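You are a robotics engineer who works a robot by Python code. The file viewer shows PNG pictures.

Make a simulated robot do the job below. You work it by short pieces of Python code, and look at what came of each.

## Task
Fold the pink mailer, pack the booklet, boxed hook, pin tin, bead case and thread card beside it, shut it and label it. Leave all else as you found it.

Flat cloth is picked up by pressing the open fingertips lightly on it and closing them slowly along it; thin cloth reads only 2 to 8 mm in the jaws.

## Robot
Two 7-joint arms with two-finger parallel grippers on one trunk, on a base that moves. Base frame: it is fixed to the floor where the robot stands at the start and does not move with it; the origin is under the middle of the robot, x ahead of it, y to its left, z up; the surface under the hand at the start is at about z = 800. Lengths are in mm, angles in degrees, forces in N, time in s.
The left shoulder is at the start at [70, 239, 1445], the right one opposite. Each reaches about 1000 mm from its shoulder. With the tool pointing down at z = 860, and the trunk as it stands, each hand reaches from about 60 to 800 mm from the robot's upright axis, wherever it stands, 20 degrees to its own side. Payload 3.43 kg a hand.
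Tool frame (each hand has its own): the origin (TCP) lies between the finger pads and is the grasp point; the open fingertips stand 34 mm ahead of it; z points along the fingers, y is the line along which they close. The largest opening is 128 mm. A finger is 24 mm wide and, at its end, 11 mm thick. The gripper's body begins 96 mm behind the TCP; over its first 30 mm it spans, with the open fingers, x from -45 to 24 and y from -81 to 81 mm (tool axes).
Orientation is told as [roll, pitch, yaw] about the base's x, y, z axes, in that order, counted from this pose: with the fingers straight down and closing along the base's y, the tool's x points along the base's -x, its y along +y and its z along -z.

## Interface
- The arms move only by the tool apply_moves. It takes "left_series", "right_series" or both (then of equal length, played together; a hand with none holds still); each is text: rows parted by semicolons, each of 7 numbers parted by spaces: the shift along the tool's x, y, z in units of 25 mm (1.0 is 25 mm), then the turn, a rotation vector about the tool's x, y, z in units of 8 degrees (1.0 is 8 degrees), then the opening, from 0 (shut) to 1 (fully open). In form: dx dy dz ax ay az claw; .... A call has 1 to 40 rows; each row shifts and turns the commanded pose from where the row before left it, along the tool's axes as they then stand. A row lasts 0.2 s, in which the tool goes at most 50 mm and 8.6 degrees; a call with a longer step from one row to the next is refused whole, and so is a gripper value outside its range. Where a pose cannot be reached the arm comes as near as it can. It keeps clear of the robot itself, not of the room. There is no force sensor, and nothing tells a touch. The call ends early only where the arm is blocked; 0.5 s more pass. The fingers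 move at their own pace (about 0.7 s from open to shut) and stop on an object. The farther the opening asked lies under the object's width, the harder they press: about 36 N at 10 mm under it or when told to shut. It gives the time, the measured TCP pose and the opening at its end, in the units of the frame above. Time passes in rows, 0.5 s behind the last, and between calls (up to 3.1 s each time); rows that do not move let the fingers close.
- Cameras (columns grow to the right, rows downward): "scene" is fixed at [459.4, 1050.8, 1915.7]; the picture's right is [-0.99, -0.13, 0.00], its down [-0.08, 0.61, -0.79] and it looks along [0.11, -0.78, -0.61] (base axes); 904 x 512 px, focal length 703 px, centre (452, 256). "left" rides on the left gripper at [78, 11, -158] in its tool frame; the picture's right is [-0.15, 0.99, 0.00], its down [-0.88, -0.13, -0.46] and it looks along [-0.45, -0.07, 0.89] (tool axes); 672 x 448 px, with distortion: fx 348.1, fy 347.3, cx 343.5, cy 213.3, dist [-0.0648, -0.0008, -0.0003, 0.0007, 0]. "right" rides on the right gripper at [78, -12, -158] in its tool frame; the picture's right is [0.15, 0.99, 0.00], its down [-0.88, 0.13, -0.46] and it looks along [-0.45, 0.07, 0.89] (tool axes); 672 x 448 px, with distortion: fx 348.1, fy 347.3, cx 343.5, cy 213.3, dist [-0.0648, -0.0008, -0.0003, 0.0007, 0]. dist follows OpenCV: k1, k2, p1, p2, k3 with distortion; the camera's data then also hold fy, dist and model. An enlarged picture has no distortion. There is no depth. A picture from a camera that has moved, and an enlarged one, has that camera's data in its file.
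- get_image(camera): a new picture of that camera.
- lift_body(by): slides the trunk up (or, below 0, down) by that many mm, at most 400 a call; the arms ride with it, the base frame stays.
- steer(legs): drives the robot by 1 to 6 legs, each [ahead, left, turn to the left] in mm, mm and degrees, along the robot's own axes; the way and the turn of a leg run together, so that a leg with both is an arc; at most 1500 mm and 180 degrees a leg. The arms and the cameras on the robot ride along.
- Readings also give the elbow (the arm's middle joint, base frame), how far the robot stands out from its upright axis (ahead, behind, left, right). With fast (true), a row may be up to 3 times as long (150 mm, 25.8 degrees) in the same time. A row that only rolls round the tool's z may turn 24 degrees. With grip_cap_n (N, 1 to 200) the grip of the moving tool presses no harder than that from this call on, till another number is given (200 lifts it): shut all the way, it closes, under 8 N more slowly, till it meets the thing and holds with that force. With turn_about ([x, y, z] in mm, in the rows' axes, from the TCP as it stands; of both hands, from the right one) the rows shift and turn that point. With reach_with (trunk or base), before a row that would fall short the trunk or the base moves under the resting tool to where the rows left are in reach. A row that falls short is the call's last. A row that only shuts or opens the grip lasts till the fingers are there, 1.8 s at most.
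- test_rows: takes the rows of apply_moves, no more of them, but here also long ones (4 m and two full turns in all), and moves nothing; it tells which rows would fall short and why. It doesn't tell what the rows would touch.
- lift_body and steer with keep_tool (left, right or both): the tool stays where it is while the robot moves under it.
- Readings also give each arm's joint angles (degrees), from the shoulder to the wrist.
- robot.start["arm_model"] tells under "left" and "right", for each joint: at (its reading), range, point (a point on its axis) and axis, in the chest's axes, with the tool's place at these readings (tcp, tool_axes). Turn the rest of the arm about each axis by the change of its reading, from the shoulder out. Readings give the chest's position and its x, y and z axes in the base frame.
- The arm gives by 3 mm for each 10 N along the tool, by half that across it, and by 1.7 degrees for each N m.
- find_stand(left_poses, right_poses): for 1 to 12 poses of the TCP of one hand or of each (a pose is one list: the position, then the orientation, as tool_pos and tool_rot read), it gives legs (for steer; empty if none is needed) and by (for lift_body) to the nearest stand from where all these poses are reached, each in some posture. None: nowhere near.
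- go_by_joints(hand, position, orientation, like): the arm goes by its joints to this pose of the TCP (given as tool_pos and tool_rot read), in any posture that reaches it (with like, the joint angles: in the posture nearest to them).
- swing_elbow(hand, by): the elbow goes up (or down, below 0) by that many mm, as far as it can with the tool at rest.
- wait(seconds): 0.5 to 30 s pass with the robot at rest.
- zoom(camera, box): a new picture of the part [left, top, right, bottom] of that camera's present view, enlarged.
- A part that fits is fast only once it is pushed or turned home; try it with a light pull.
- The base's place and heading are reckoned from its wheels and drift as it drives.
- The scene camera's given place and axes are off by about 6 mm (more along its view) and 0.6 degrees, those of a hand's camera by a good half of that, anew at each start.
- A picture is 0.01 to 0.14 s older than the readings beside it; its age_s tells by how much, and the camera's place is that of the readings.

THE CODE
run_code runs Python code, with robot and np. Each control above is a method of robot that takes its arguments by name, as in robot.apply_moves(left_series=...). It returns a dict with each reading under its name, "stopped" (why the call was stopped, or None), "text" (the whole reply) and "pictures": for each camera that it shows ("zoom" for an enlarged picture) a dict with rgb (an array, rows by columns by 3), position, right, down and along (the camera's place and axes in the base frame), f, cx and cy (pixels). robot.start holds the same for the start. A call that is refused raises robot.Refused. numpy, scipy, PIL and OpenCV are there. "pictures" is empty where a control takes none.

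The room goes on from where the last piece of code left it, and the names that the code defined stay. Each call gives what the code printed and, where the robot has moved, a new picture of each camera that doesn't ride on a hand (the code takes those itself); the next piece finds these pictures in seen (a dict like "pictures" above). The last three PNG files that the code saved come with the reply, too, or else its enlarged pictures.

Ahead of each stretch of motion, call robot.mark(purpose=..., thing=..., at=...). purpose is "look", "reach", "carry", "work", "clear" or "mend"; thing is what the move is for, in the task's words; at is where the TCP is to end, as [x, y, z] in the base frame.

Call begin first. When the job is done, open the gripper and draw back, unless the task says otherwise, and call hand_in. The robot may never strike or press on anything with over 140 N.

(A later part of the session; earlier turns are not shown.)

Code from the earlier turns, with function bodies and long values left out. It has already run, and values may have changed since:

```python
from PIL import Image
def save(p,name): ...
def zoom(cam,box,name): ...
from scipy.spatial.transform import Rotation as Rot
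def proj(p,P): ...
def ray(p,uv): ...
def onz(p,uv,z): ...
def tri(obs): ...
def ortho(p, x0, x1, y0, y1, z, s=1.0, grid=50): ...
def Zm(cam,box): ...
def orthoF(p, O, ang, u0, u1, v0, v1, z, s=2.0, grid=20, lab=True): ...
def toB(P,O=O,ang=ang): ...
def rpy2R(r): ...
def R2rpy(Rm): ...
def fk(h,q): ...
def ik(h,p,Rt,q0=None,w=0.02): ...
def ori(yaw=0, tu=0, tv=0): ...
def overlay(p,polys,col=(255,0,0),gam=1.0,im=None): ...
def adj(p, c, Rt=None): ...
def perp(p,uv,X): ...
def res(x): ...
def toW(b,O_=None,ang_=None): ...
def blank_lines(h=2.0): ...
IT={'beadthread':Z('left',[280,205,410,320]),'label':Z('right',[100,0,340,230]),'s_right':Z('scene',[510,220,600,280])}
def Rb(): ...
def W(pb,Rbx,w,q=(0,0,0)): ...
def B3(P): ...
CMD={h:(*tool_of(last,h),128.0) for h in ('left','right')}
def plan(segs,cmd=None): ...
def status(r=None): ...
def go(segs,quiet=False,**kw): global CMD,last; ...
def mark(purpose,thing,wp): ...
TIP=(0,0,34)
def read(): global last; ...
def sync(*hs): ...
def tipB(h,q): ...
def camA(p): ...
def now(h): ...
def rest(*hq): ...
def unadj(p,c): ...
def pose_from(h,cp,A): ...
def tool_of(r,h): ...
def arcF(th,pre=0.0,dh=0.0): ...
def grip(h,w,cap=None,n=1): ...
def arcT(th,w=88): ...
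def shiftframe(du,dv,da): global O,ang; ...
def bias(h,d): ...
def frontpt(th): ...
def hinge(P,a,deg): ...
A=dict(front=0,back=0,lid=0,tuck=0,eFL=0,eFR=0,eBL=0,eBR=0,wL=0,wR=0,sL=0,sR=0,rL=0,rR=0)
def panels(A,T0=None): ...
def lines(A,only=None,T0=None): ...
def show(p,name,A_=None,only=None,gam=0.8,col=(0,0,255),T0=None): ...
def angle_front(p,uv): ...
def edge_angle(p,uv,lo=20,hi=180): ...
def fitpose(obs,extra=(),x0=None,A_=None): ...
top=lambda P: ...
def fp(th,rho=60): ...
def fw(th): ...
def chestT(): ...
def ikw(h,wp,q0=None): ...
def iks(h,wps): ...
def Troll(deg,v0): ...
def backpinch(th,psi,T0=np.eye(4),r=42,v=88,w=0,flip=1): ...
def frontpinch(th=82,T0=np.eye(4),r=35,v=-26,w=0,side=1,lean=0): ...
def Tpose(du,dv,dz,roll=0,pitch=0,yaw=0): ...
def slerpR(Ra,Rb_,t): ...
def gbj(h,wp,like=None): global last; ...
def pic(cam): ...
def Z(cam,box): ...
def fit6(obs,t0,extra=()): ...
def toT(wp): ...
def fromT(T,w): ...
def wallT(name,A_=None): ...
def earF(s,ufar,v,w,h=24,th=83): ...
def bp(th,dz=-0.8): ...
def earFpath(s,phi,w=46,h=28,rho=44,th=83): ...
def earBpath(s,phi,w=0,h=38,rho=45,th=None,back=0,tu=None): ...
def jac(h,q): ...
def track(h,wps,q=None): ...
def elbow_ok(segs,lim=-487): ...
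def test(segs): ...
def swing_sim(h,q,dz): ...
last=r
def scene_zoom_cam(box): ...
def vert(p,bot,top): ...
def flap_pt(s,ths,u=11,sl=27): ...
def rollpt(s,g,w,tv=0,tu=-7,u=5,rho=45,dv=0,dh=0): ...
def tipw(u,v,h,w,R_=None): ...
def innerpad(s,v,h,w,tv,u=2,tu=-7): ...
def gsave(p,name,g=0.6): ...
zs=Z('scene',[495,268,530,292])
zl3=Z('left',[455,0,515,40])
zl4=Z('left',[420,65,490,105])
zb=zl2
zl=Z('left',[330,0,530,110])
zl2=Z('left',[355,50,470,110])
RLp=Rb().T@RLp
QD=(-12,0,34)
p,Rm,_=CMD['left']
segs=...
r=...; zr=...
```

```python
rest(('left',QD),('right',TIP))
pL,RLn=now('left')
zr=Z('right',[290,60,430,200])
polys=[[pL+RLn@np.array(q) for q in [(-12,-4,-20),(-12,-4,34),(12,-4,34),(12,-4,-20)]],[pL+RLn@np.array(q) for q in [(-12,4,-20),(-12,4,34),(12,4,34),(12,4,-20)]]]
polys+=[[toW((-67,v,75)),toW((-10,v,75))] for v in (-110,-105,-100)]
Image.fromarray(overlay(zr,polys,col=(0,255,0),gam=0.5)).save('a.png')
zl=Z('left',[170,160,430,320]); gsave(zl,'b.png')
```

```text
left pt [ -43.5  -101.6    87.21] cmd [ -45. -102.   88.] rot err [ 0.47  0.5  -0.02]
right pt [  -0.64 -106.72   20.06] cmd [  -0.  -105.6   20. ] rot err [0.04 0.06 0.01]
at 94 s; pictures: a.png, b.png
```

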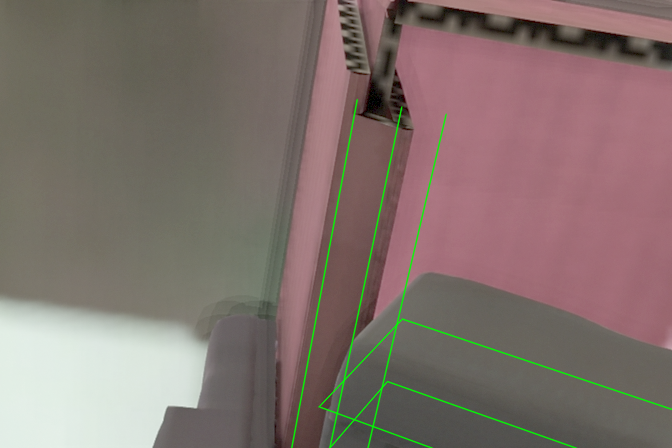

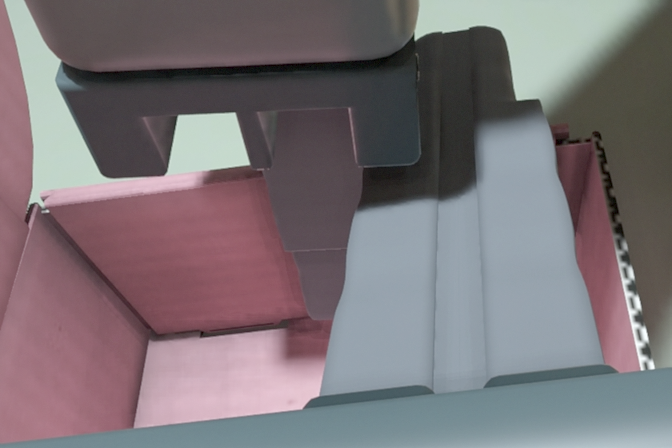

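```python
BT=[235,255,305,300]
zb=Z('left',BT)
segs=[dict(left=W((-45,-107.3,80),RLp,0,QD)),dict(left=W((-45,-107.3,67.5),RLp,0,QD),right=tipw(0,-105.6,16,0),n=3)]
mark('work','pink mailer right wall top',segs[-1]['left']); r=go(segs)
rest(('left',QD),('right',TIP))
zl=Z('left',[170,160,430,320]); gsave(zl,'b.png'); zr=Z('right',[290,60,430,200]); gsave(zr,'a.png',0.5)
P_=toW((36.5,-103,2)); c=proj(pic('left'),P_); zt=Z('left',[c[0]-45,c[1]-30,c[0]+45,c[1]+30])
Image.fromarray((255*(np.hstack([zb['rgb'],zt['rgb']])/255.)**0.6).astype(np.uint8)).save('c.png')
```

```text
t 94.9 4 rows
left tcp [-42.8 -82.8  98. ] err [ 2.2 -2.1  6.2] rot err [-0.4  0.3 -0.2] w 0.2 /0 q [42, 26, -105, 99, -51, 0, -91] elb [-65. 433. 345.]
right tcp [  -4.3 -108.6   51.5] err [-0.2 -3.   1.8] rot err [-0.1 -0.2 -0. ] w 8.4 /0 q [3, 21, -39, 116, 13, -99, 44] elb [-279. -337.  236.]
left pt [ -44.61 -108.75   71.88] cmd [ -45.  -107.3   67.5] rot err [-0.27  0.34 -0.12]
right pt [   1.81 -107.66   18.71] cmd [  -0.  -105.6   16. ] rot err [-0.03 -0.09 -0.05]
at 95 s; pictures: scene, b.png, a.png, c.png
```

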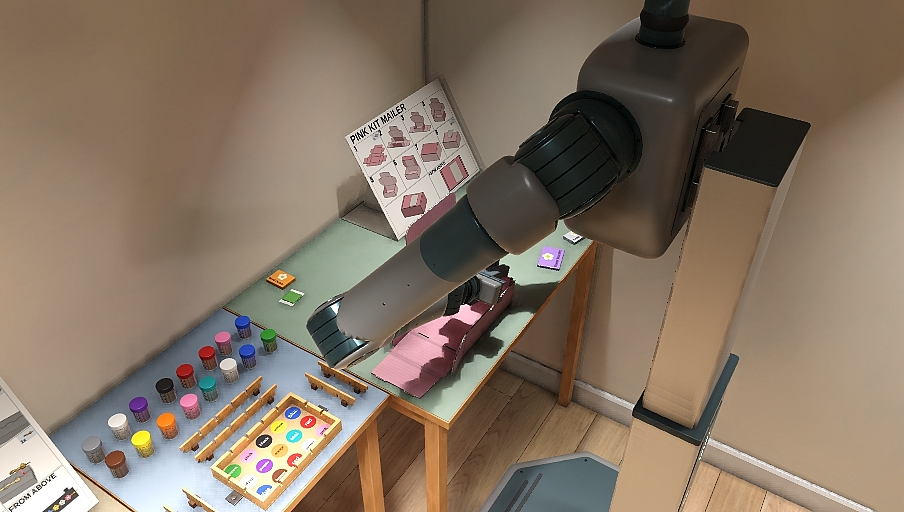

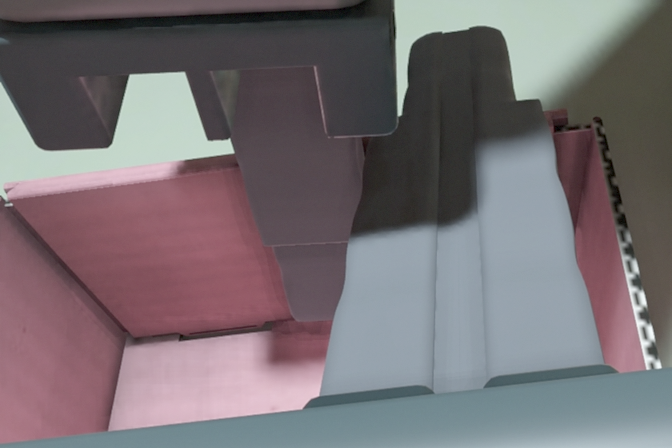

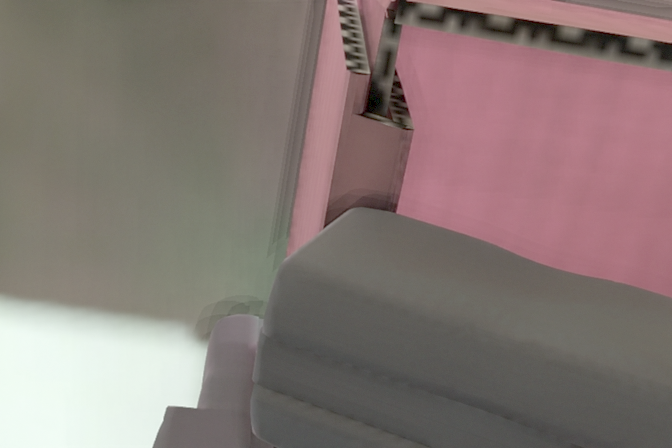

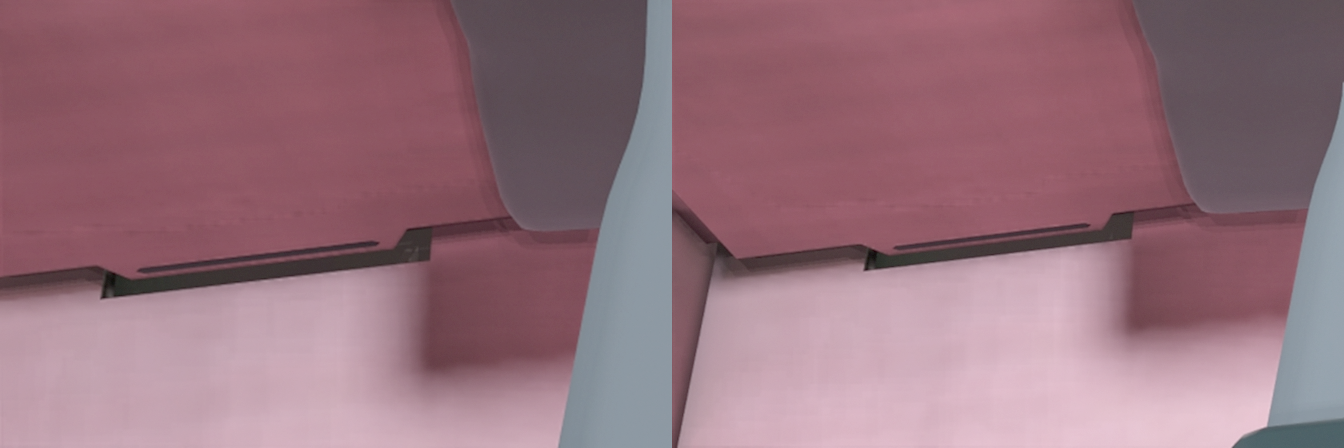

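```python
zb=zt
segs=[dict(left=W((-45,-105.5,77),RLp,0,QD),n=2),dict(left=W((-45,-103.6,75),RLp,0,QD)),dict(left=W((-45,-103.2,65),RLp,0,QD),n=3)]
mark('work','pink mailer right wall top',segs[-1]['left']); r=go(segs)
rest(('left',QD),('right',TIP))
zl=Z('left',[170,160,430,320]); gsave(zl,'b.png'); zr=Z('right',[290,60,430,200]); gsave(zr,'a.png',0.5)
c=proj(pic('left'),P_); zt=Z('left',[c[0]-45,c[1]-30,c[0]+45,c[1]+30])
Image.fromarray((255*(np.hstack([zb['rgb'],zt['rgb']])/255.)**0.6).astype(np.uint8)).save('c.png')
```

```text
t 96.7 6 rows
left tcp [-45.2 -75.2  91.5] err [-0.2  1.4  2.2] rot err [0.1 0.4 0. ] w 0.2 /0 q [42, 27, -105, 98, -52, 1, -91] elb [-71. 442. 339.]
right tcp [  -4.2 -108.6   51.4] err [-0.1 -3.   1.7] rot err [ 0.1 -0.2 -0. ] w 8.4 /0 q [3, 21, -39, 116, 13, -98, 44] elb [-282. -337.  235.]
left pt [-47.18 -99.5   65.11] cmd [ -45.  -103.2   65. ] rot err [ 0.27  0.42 -0.01]
right pt [   1.87 -107.49   19.07] cmd [  -0.  -105.6   16. ] rot err [ 0.11 -0.11 -0.09]
at 97 s; pictures: scene, b.png, a.png, c.png
```

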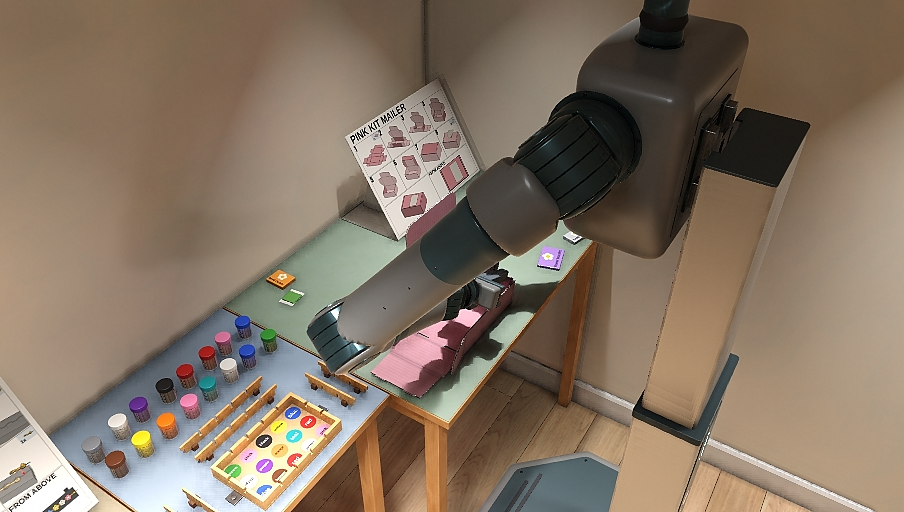

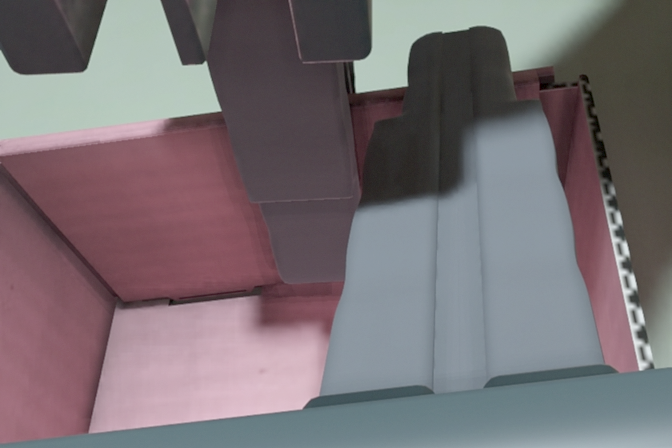

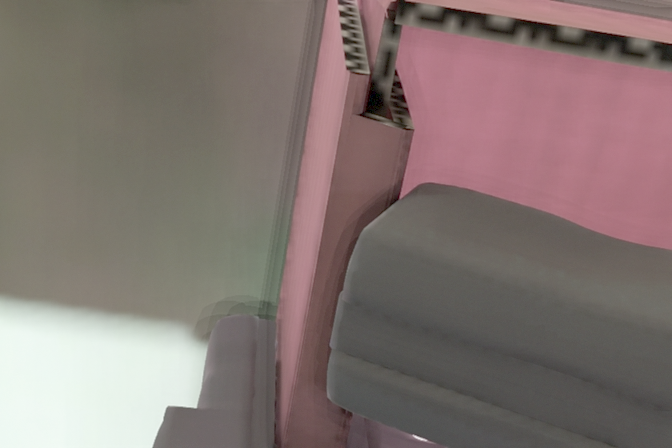

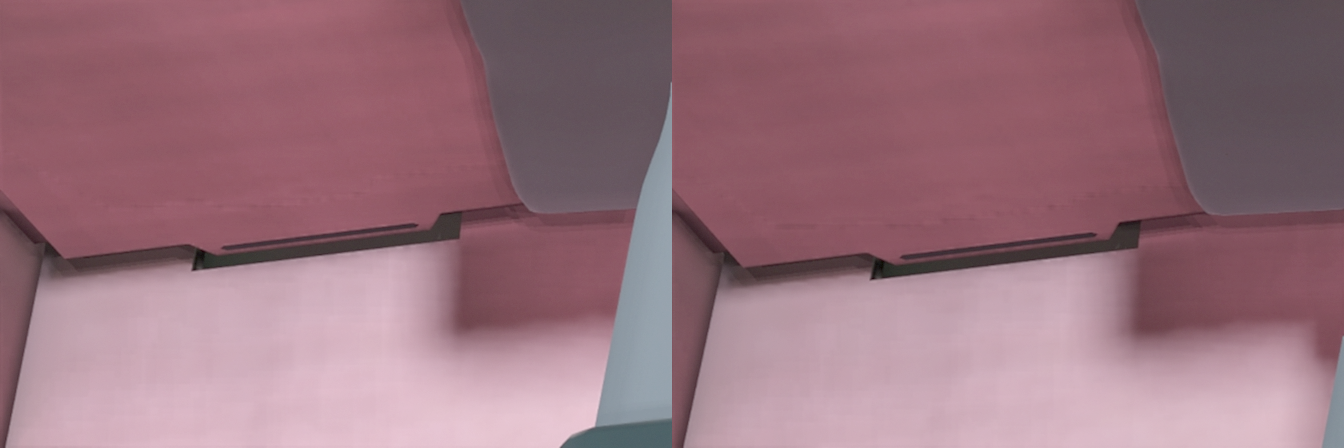

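```python
RLd=Rot.from_euler('z',45,degrees=True).as_matrix()@RLp
RLd=RLd@Rot.from_euler('z',0,degrees=True).as_matrix()
print(RLd.round(2))
# roll so that the edge is lower on the inside (+v)
yv=RLd[:,1]; 
for sg in (1,-1):
    Rt_=RLd@Rot.from_euler('z',6*sg,degrees=True).as_matrix()
    if Rt_[1,1]*Rt_[2,1]<0: RLd2=Rt_
print(RLd2.round(2))
segs=[dict(left=W((-46,-97,84),RLp,0,QD)),dict(left=W((-48,-105,84),RLd2,0,QD))]
if test(segs+[dict(left=W((-48,-105,66),RLd2,0,QD))]):
    mark('reach','pink mailer right wall top',segs[-1]['left']); r=go(segs)
    rest(('left',QD),('right',TIP))
    zr=Z('right',[290,60,430,200]); gsave(zr,'a.png',0.5); show(pic('left'),'b.png')
```

```text
[[ 0.28 -0.71  0.65]
 [-0.28 -0.71 -0.65]
 [ 0.92  0.   -0.39]]
[[ 0.35 -0.67  0.65]
 [-0.2  -0.73 -0.65]
 [ 0.92  0.1  -0.39]]
8 rows: every row is in reach
t 98.7 7 rows
left tcp [-66.1 -86.5 106.9] err [-0.1 -1.2 -1.4] rot err [ 0.6  0.5 -0.3] w 0.2 /0 q [23, 21, -102, 110, -46, -56, -95] elb [-168.  396.  263.]
right tcp [  -4.2 -108.3   51.4] err [-0.1 -2.7  1.7] rot err [-0.  -0.2 -0. ] w 8.4 /0 q [3, 21, -39, 115, 13, -99, 44] elb [-280. -335.  241.]
left pt [ -48.95 -105.09   81.74] cmd [ -48. -105.   84.] rot err [ 0.54  0.54 -0.18]
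right pt [   1.55 -107.72   19.46] cmd [  -0.  -105.6   16. ] rot err [-0.04 -0.18 -0.04]
at 99 s; pictures: scene, a.png, b.png
```

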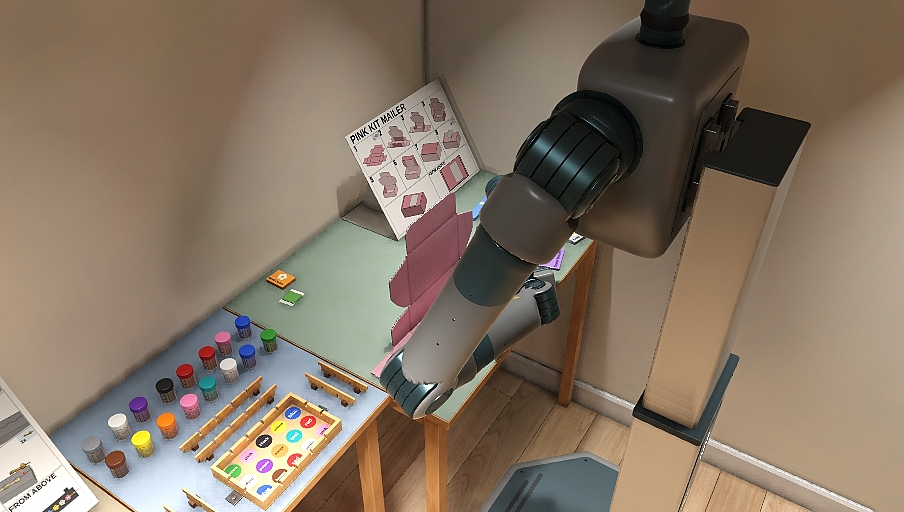

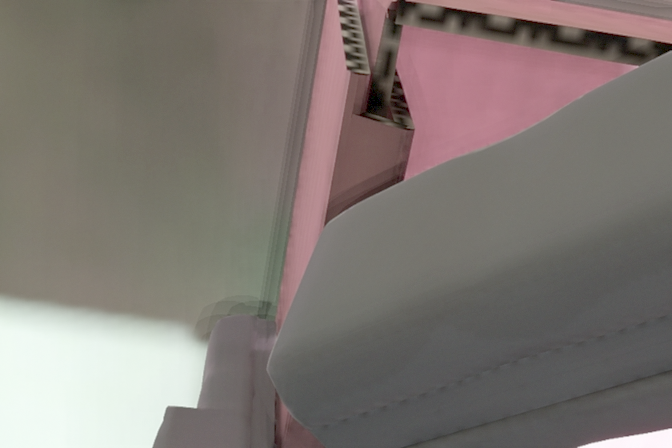

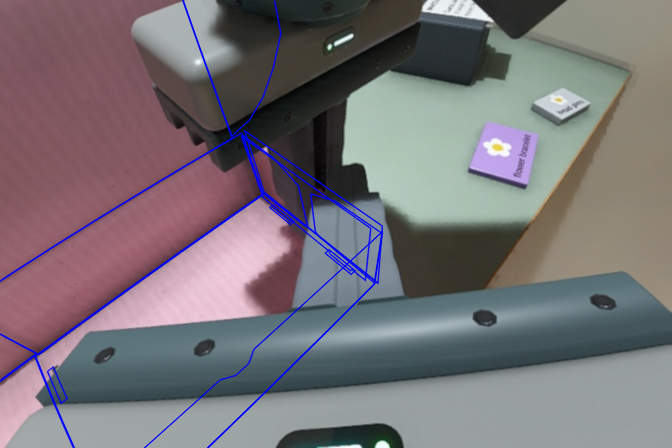

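```python
IT['bk_left']=Z('left',[450,70,610,200])
def tabzoom(cam,P=(36.5,-103,2),half=45):
    c=proj(pic(cam),toW(P)); return Z(cam,[c[0]-half,c[1]-half*2/3,c[0]+half,c[1]+half*2/3])
zb=tabzoom('left',half=30); zr0=Z('right',[310,70,400,130])
segs=[dict(left=W((-48,-105.5,68),RLd2,0,QD),n=3)]
mark('work','pink mailer right wall top',segs[-1]['left']); r=go(segs)
rest(('left',QD),('right',TIP))
zt=tabzoom('left',half=30); zr1=Z('right',[310,70,400,130])
def pair(a,b,name,g=0.55): Image.fromarray((255*(np.hstack([a['rgb'],b['rgb']])/255.)**g).astype(np.uint8)).save(name)
pair(zb,zt,'a.png'); pair(zr0,zr1,'b.png')
```

```text
t 99.8 3 rows
left tcp [-66.4 -87.3  98.5] err [-0.5 -1.5  6.2] rot err [-0.3 -0.3 -0.3] w 0.2 /0 q [22, 20, -102, 107, -49, -54, -92] elb [-176.  396.  259.]
right tcp [  -4.2 -108.3   51.4] err [-0.1 -2.7  1.7] rot err [-0.  -0.2 -0. ] w 8.4 /0 q [3, 21, -39, 115, 13, -98, 44] elb [-280. -335.  241.]
left pt [ -49.77 -105.63   74.05] cmd [ -48.  -105.5   68. ] rot err [-0.24 -0.3  -0.15]
right pt [   1.47 -107.71   19.37] cmd [  -0.  -105.6   16. ] rot err [-0.03 -0.19 -0.03]
at 100 s; pictures: scene, a.png, b.png
```

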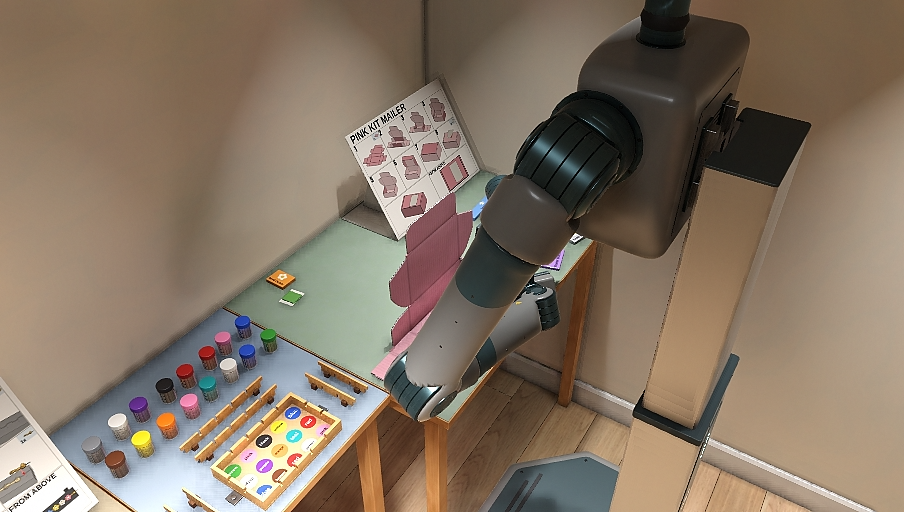

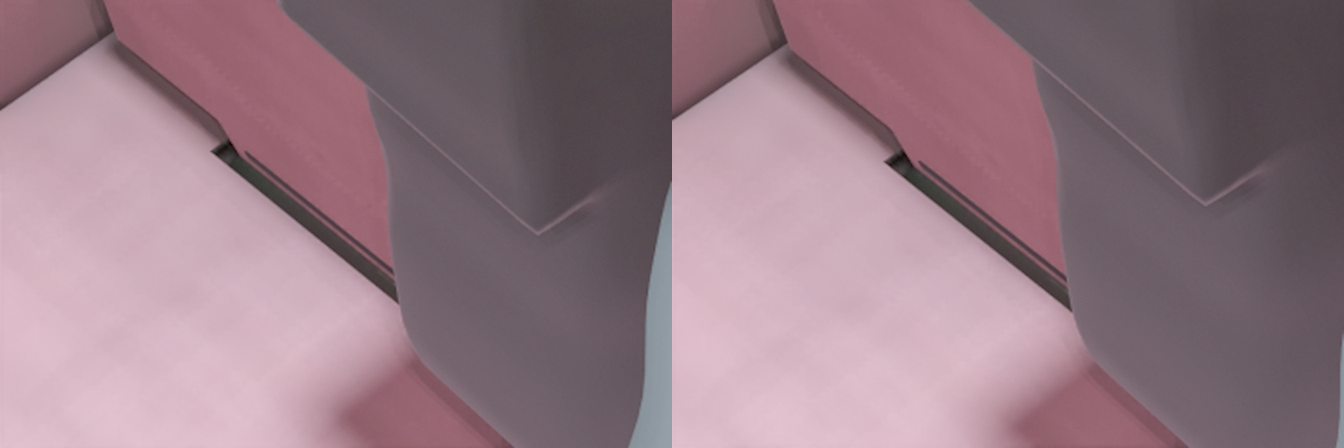

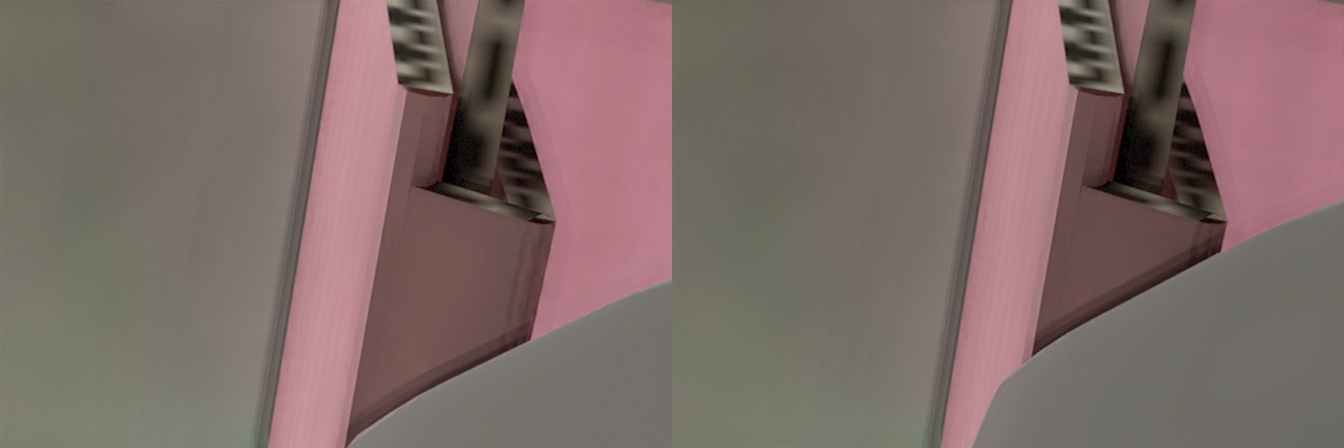

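```python
zb=zt; zr0=zr1
mark('work','pink mailer right tabs',CMD['right'])
r=go([dict(right=tipw(0,-106.0,19,10.0),jump=True,n=2)])
rest(('left',QD),('right',TIP))
zt=tabzoom('left',half=30); zr1=Z('right',[310,70,400,130])
pair(zb,zt,'a.png'); pair(zr0,zr1,'b.png')
```

```text
t 100.8 2 rows
left tcp [-64.4 -87.1  98. ] err [ 1.5 -1.3  5.7] rot err [-0.4 -0.2 -0.3] w 0.2 /0 q [22, 20, -102, 107, -49, -54, -92] elb [-176.  396.  259.]
right tcp [  -3.7 -108.3   51.6] err [ 0.5 -2.3 -1.1] rot err [-0.  -0.   0.2] w 9.3 /10 q [3, 21, -39, 115, 13, -98, 44] elb [-280. -335.  241.]
left pt [ -47.94 -106.6    73.43] cmd [ -48.  -105.5   68. ] rot err [-0.3  -0.12 -0.08]
right pt [   1.35 -107.67   18.91] cmd [  -0. -106.   19.] rot err [-0.03 -0.04  0.01]
at 101 s; pictures: scene, a.png, b.png
```

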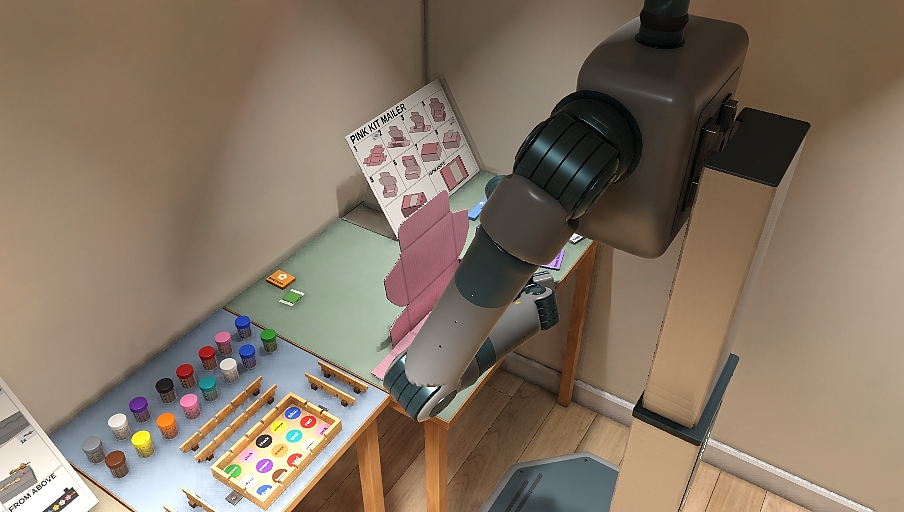

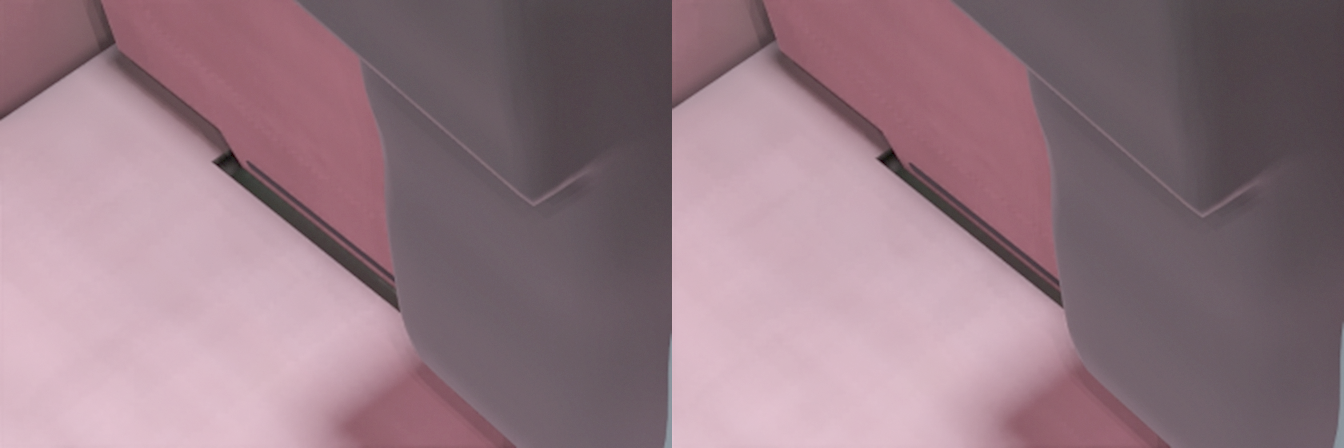

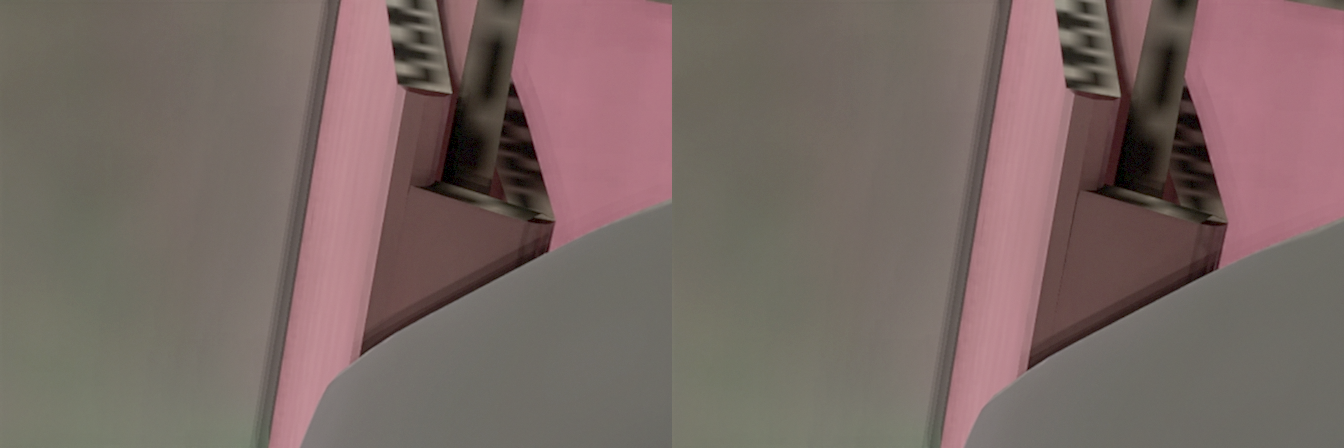

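```python
zb=zt; zr0=zr1
mark('work','pink mailer right wall top',CMD['left'])
r=go([dict(left=W((-48,-105.5,63),RLd2,0,QD),right=tipw(0,-106.3,18,10.0),n=2)])
rest(('left',QD),('right',TIP))
zt=tabzoom('left',half=30); zr1=Z('right',[310,70,400,130])
pair(zb,zt,'a.png'); pair(zr0,zr1,'b.png'); gsave(Z('left',[220,110,330,240]),'c.png',0.5)
```

```text
t 101.5 2 rows
left tcp [-64.6 -87.1  97.1] err [ 1.3 -1.3  9.8] rot err [-0.9 -0.8 -0.3] w 0.2 /0 q [22, 20, -102, 107, -50, -54, -91] elb [-177.  396.  260.]
right tcp [  -3.8 -108.4   51.5] err [ 0.3 -2.1 -0.2] rot err [-0.1 -0.1  0.2] w 9.2 /10 q [3, 21, -39, 115, 13, -98, 44] elb [-280. -335.  241.]
left pt [ -48.78 -106.42   72.92] cmd [ -48.  -105.5   63. ] rot err [-0.85 -0.58 -0.15]
right pt [   1.25 -106.46   19.29] cmd [  -0.  -106.3   18. ] rot err [-0.11 -0.15  0.08]
at 103 s; pictures: scene, a.png, b.png, c.png
```

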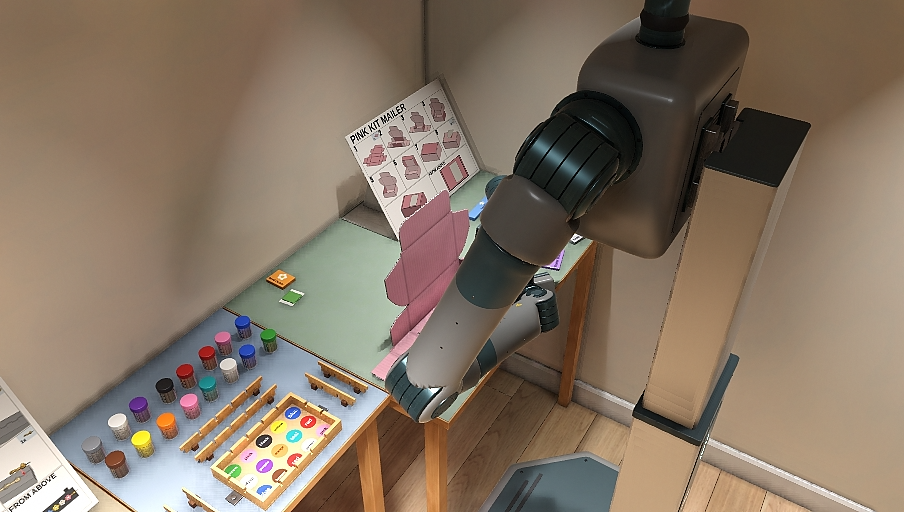

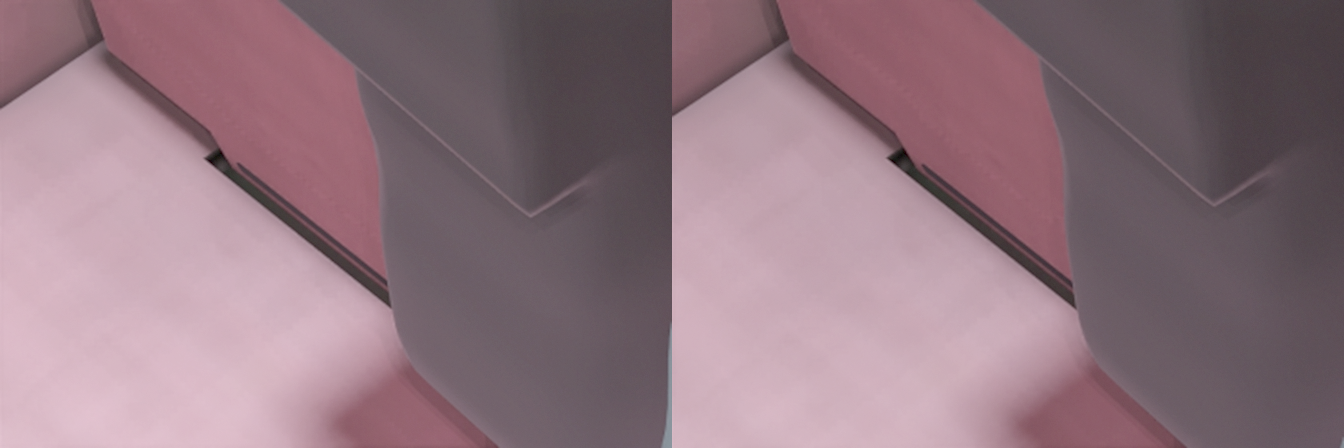

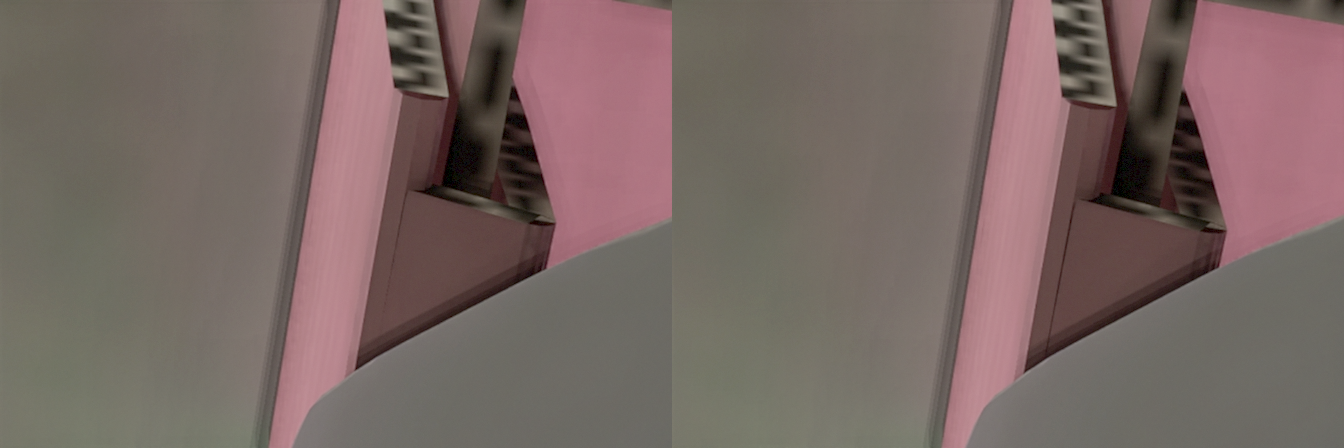

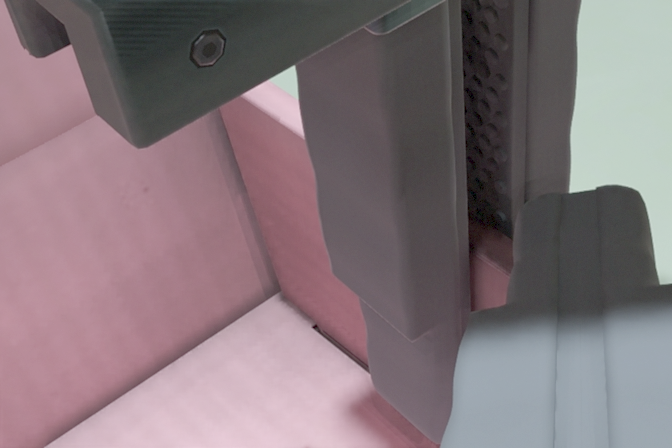

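```python
zb=zt; zr0=zr1
mark('clear','pink mailer right wall top',W((-48,-105.5,84),RLd2,0,QD))
r=go([dict(left=W((-48,-105.5,82),RLd2,0,QD),n=2),dict(right=tipw(0,-105.5,19,17.0),jump=True,n=2)])
zt=tabzoom('left',half=30); zr1=Z('right',[310,70,400,130])
pair(zb,zt,'a.png'); pair(zr0,zr1,'b.png'); gsave(Z('left',[220,110,330,240]),'c.png',0.5)
```

```text
t 104.8 4 rows
left tcp [-65.7 -85.8 105.1] err [ 0.2 -0.1 -1.2] rot err [ 0.5  0.7 -0.2] w 0.2 /0 q [23, 21, -102, 110, -46, -56, -95] elb [-174.  397.  263.]
right tcp [  -2.3 -107.2   51. ] err [ 1.8 -1.7 -1.7] rot err [0.1 0.  0.2] w 16.9 /17 q [3, 20, -39, 115, 13, -98, 44] elb [-280. -338.  236.]
at 105 s; pictures: scene, a.png, b.png, c.png
```

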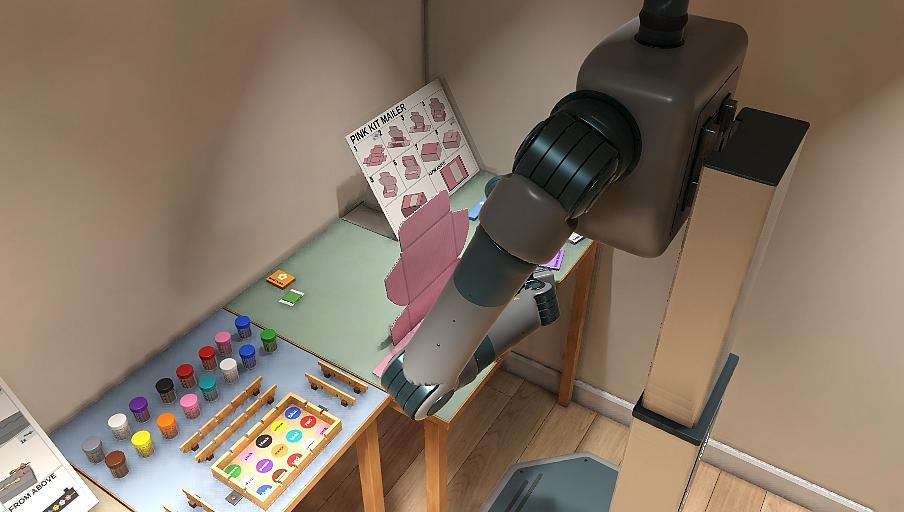

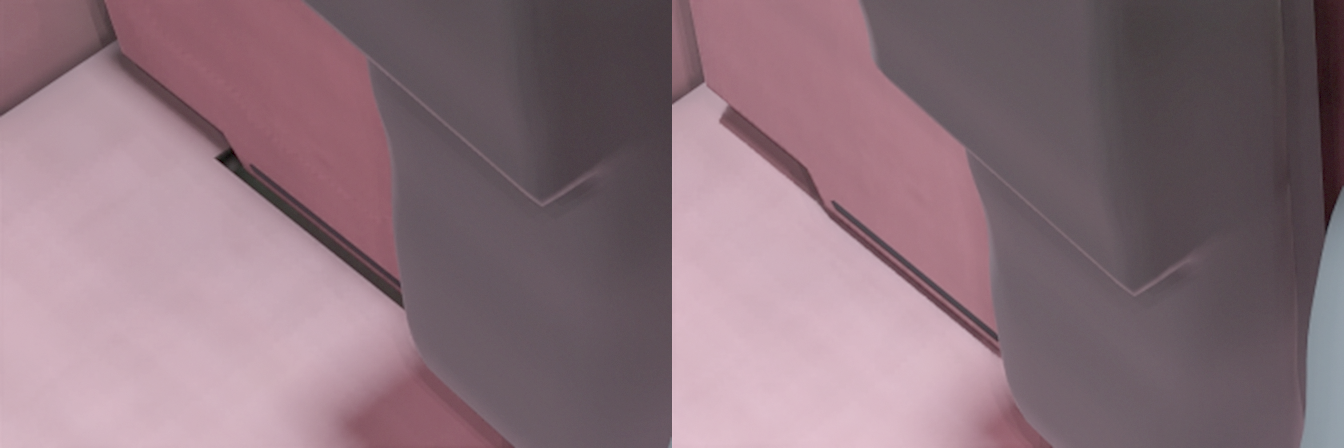

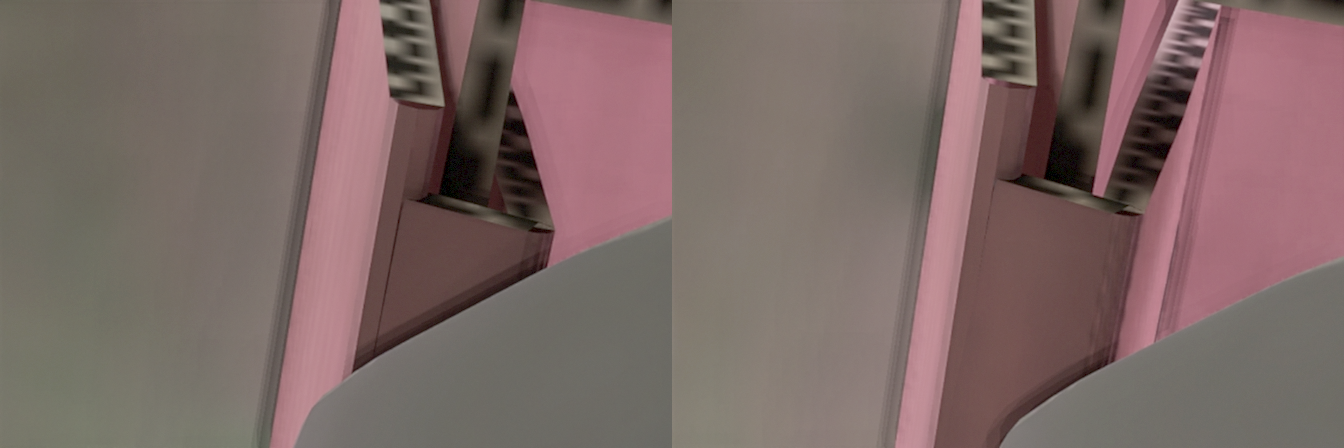

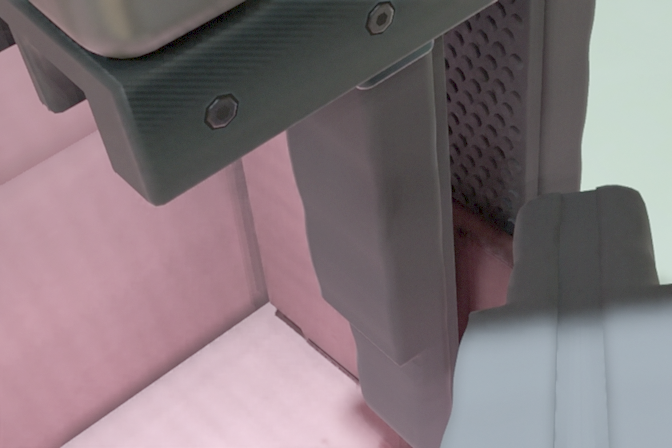

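```python
bias('left',(0,0,-1.5))
QU=(12,-7,34) if (RLd2@np.array([0,-7,0]))[0]>0 else (12,7,34)
print(QU,(RLd2@(np.array(QU)-np.array(QD))).round(1))
segs=[dict(left=W((-92,-66,108),RLd2,0,QU),right=tipw(0,-106.2,19,13.0),jump=True),dict(left=W((-90,-62,58),RLd2,0,QU),n=2),dict(left=W((-69,-62,58),RLd2,0,QU),n=3)]
if test(segs):
    mark('work','pink mailer front wall',segs[-1]['left']); r=go(segs)
    zr0=Z('right',[300,30,420,130]); rest(('left',QU))
    gsave(zr0,'a.png',0.55); A['front']=90; show(pic('left'),'b.png'); show(Z('scene',[370,170,560,400]),'c.png',only=['back','lid','tuck','w','eBL'])
```

```text
(12, -7, 34) [13.1  0.3 21.3]
right elbow nearest the wall: -319 at row 2; end [  3.  20. -39. 115.  13. -99.  44.] [-309. -319.  238.]
7 rows: every row is in reach
t 106.5 7 rows
left tcp [-101.2  -44.5   60.9] err [-1.2 -1.9 -0.1] rot err [ 0.3  0.6 -0.1] w 0.2 /0 q [18, 25, -104, 106, -57, -53, -86] elb [-207.  427.  262.]
right tcp [  -3.4 -108.7   51.2] err [ 0.8 -2.5 -1.5] rot err [ 0.2  0.1 -0. ] w 11.7 /13 q [3, 21, -39, 115, 13, -98, 44] elb [-281. -335.  237.]
left pt [-72.02 -63.28  58.18] cmd [-69. -62.  58.] rot err [ 0.41  0.77 -0.24]
at 107 s; pictures: scene, a.png, b.png, c.png
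```

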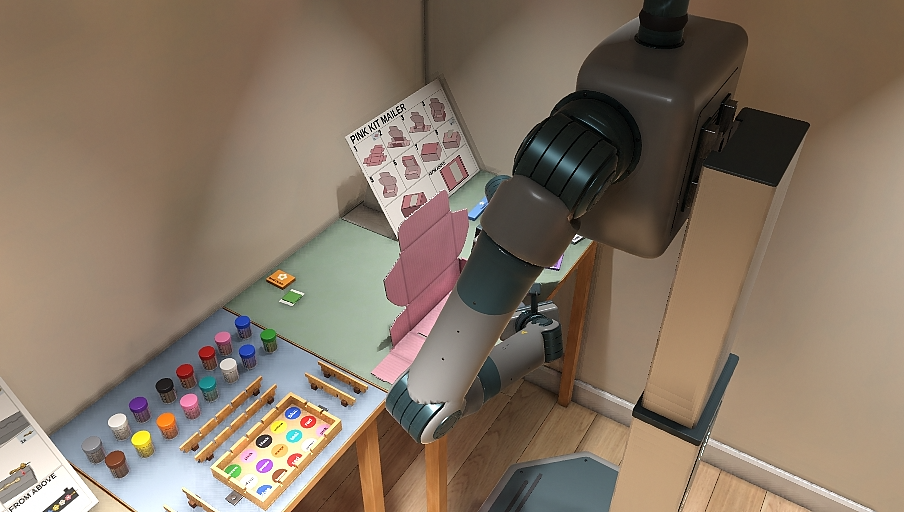

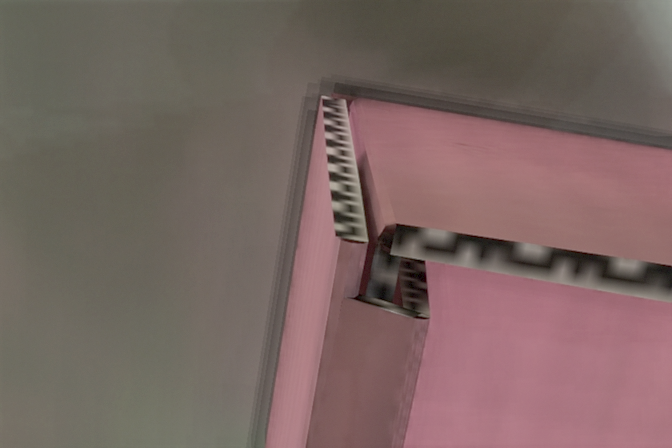

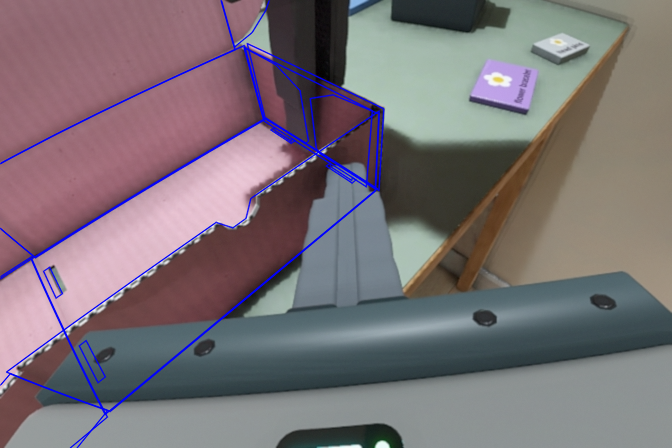

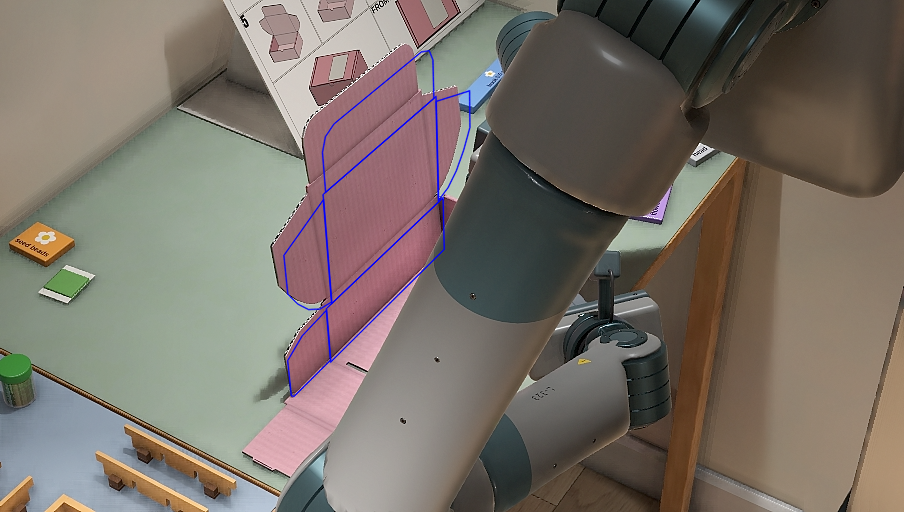

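```python
zb=tabzoom('left',half=30); zr0=Z('right',[310,70,400,130])
mark('work','pink mailer right tabs',tipw(0,-106.5,9,0))
r=go([dict(right=tipw(0,-106.5,21,0),jump=True,n=2)],grip_cap_n=10)
z1=tabzoom('left',half=30); zr1=Z('right',[310,70,400,130])
pair(zb,z1,'a.png'); pair(zr0,zr1,'b.png')
```

```text
t 107.1 2 rows
left tcp [-100.7  -44.6   61.2] err [-0.7 -2.   0.2] rot err [ 0.6  0.8 -0.2] w 0.2 /0 q [18, 25, -104, 106, -57, -53, -86] elb [-205.  428.  264.]
right tcp [  -3.8 -107.9   51.6] err [ 0.3 -1.4 -3.1] rot err [ 0.   0.1 -0.1] w 8.8 /0 q [3, 20, -39, 116, 13, -99, 44] elb [-279. -329.  237.]
at 107 s; pictures: scene, a.png, b.png
```

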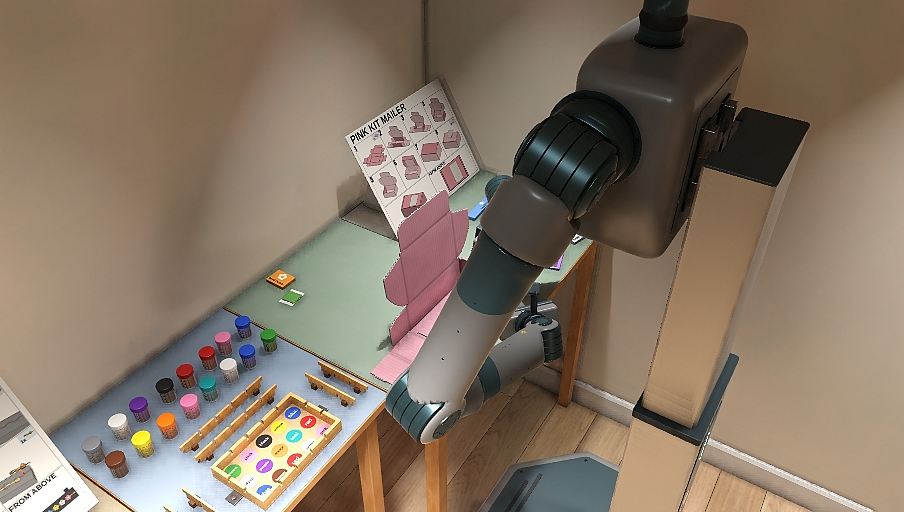

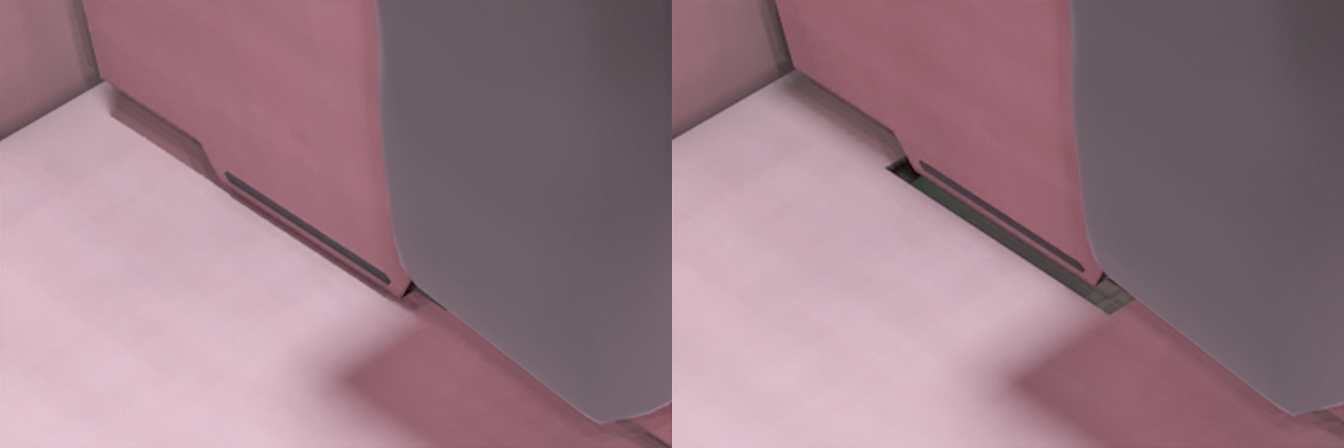

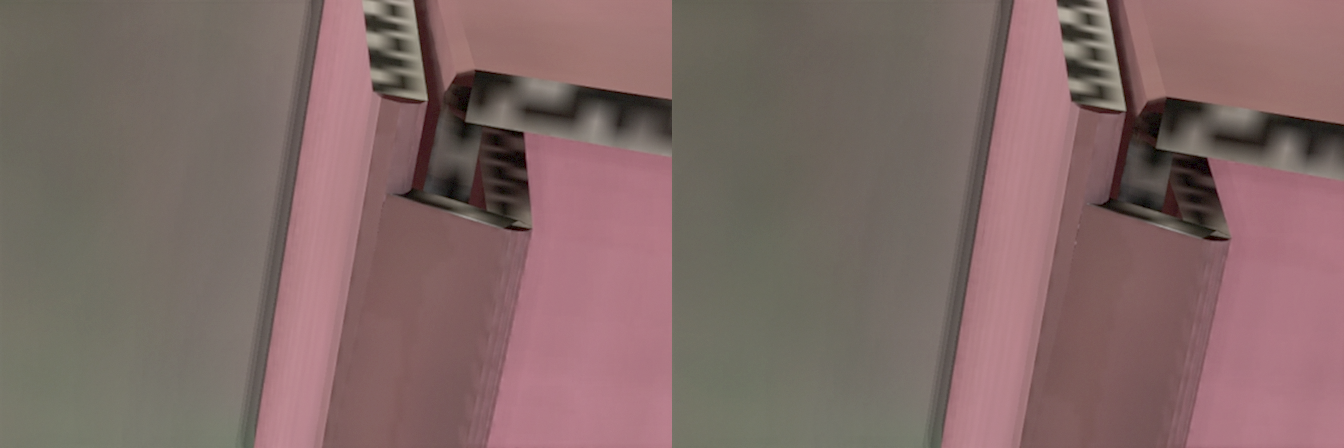

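```python
zb=z1; zr0=zr1
mark('work','pink mailer right tabs',tipw(0,-106.5,5,0))
r=go([dict(right=tipw(0,-106.5,5,0),n=3)],grip_cap_n=14)
z1=tabzoom('left',half=30); zr1=Z('right',[310,50,400,110])
pair(zb,z1,'a.png'); pair(zr0,zr1,'b.png')
```

```text
t 108.3 3 rows
left tcp [-101.1  -44.2   61. ] err [-1.1 -1.6  0. ] rot err [ 0.5  0.7 -0.3] w 0.2 /0 q [18, 25, -104, 106, -57, -53, -86] elb [-204.  430.  261.]
right tcp [  -3.2 -108.    48.4] err [ 1.  -1.5  9.7] rot err [-0.1 -0.4 -0.2] w 9.0 /0 q [3, 20, -39, 115, 13, -98, 44] elb [-281. -333.  240.]
at 108 s; pictures: scene, a.png, b.png
```

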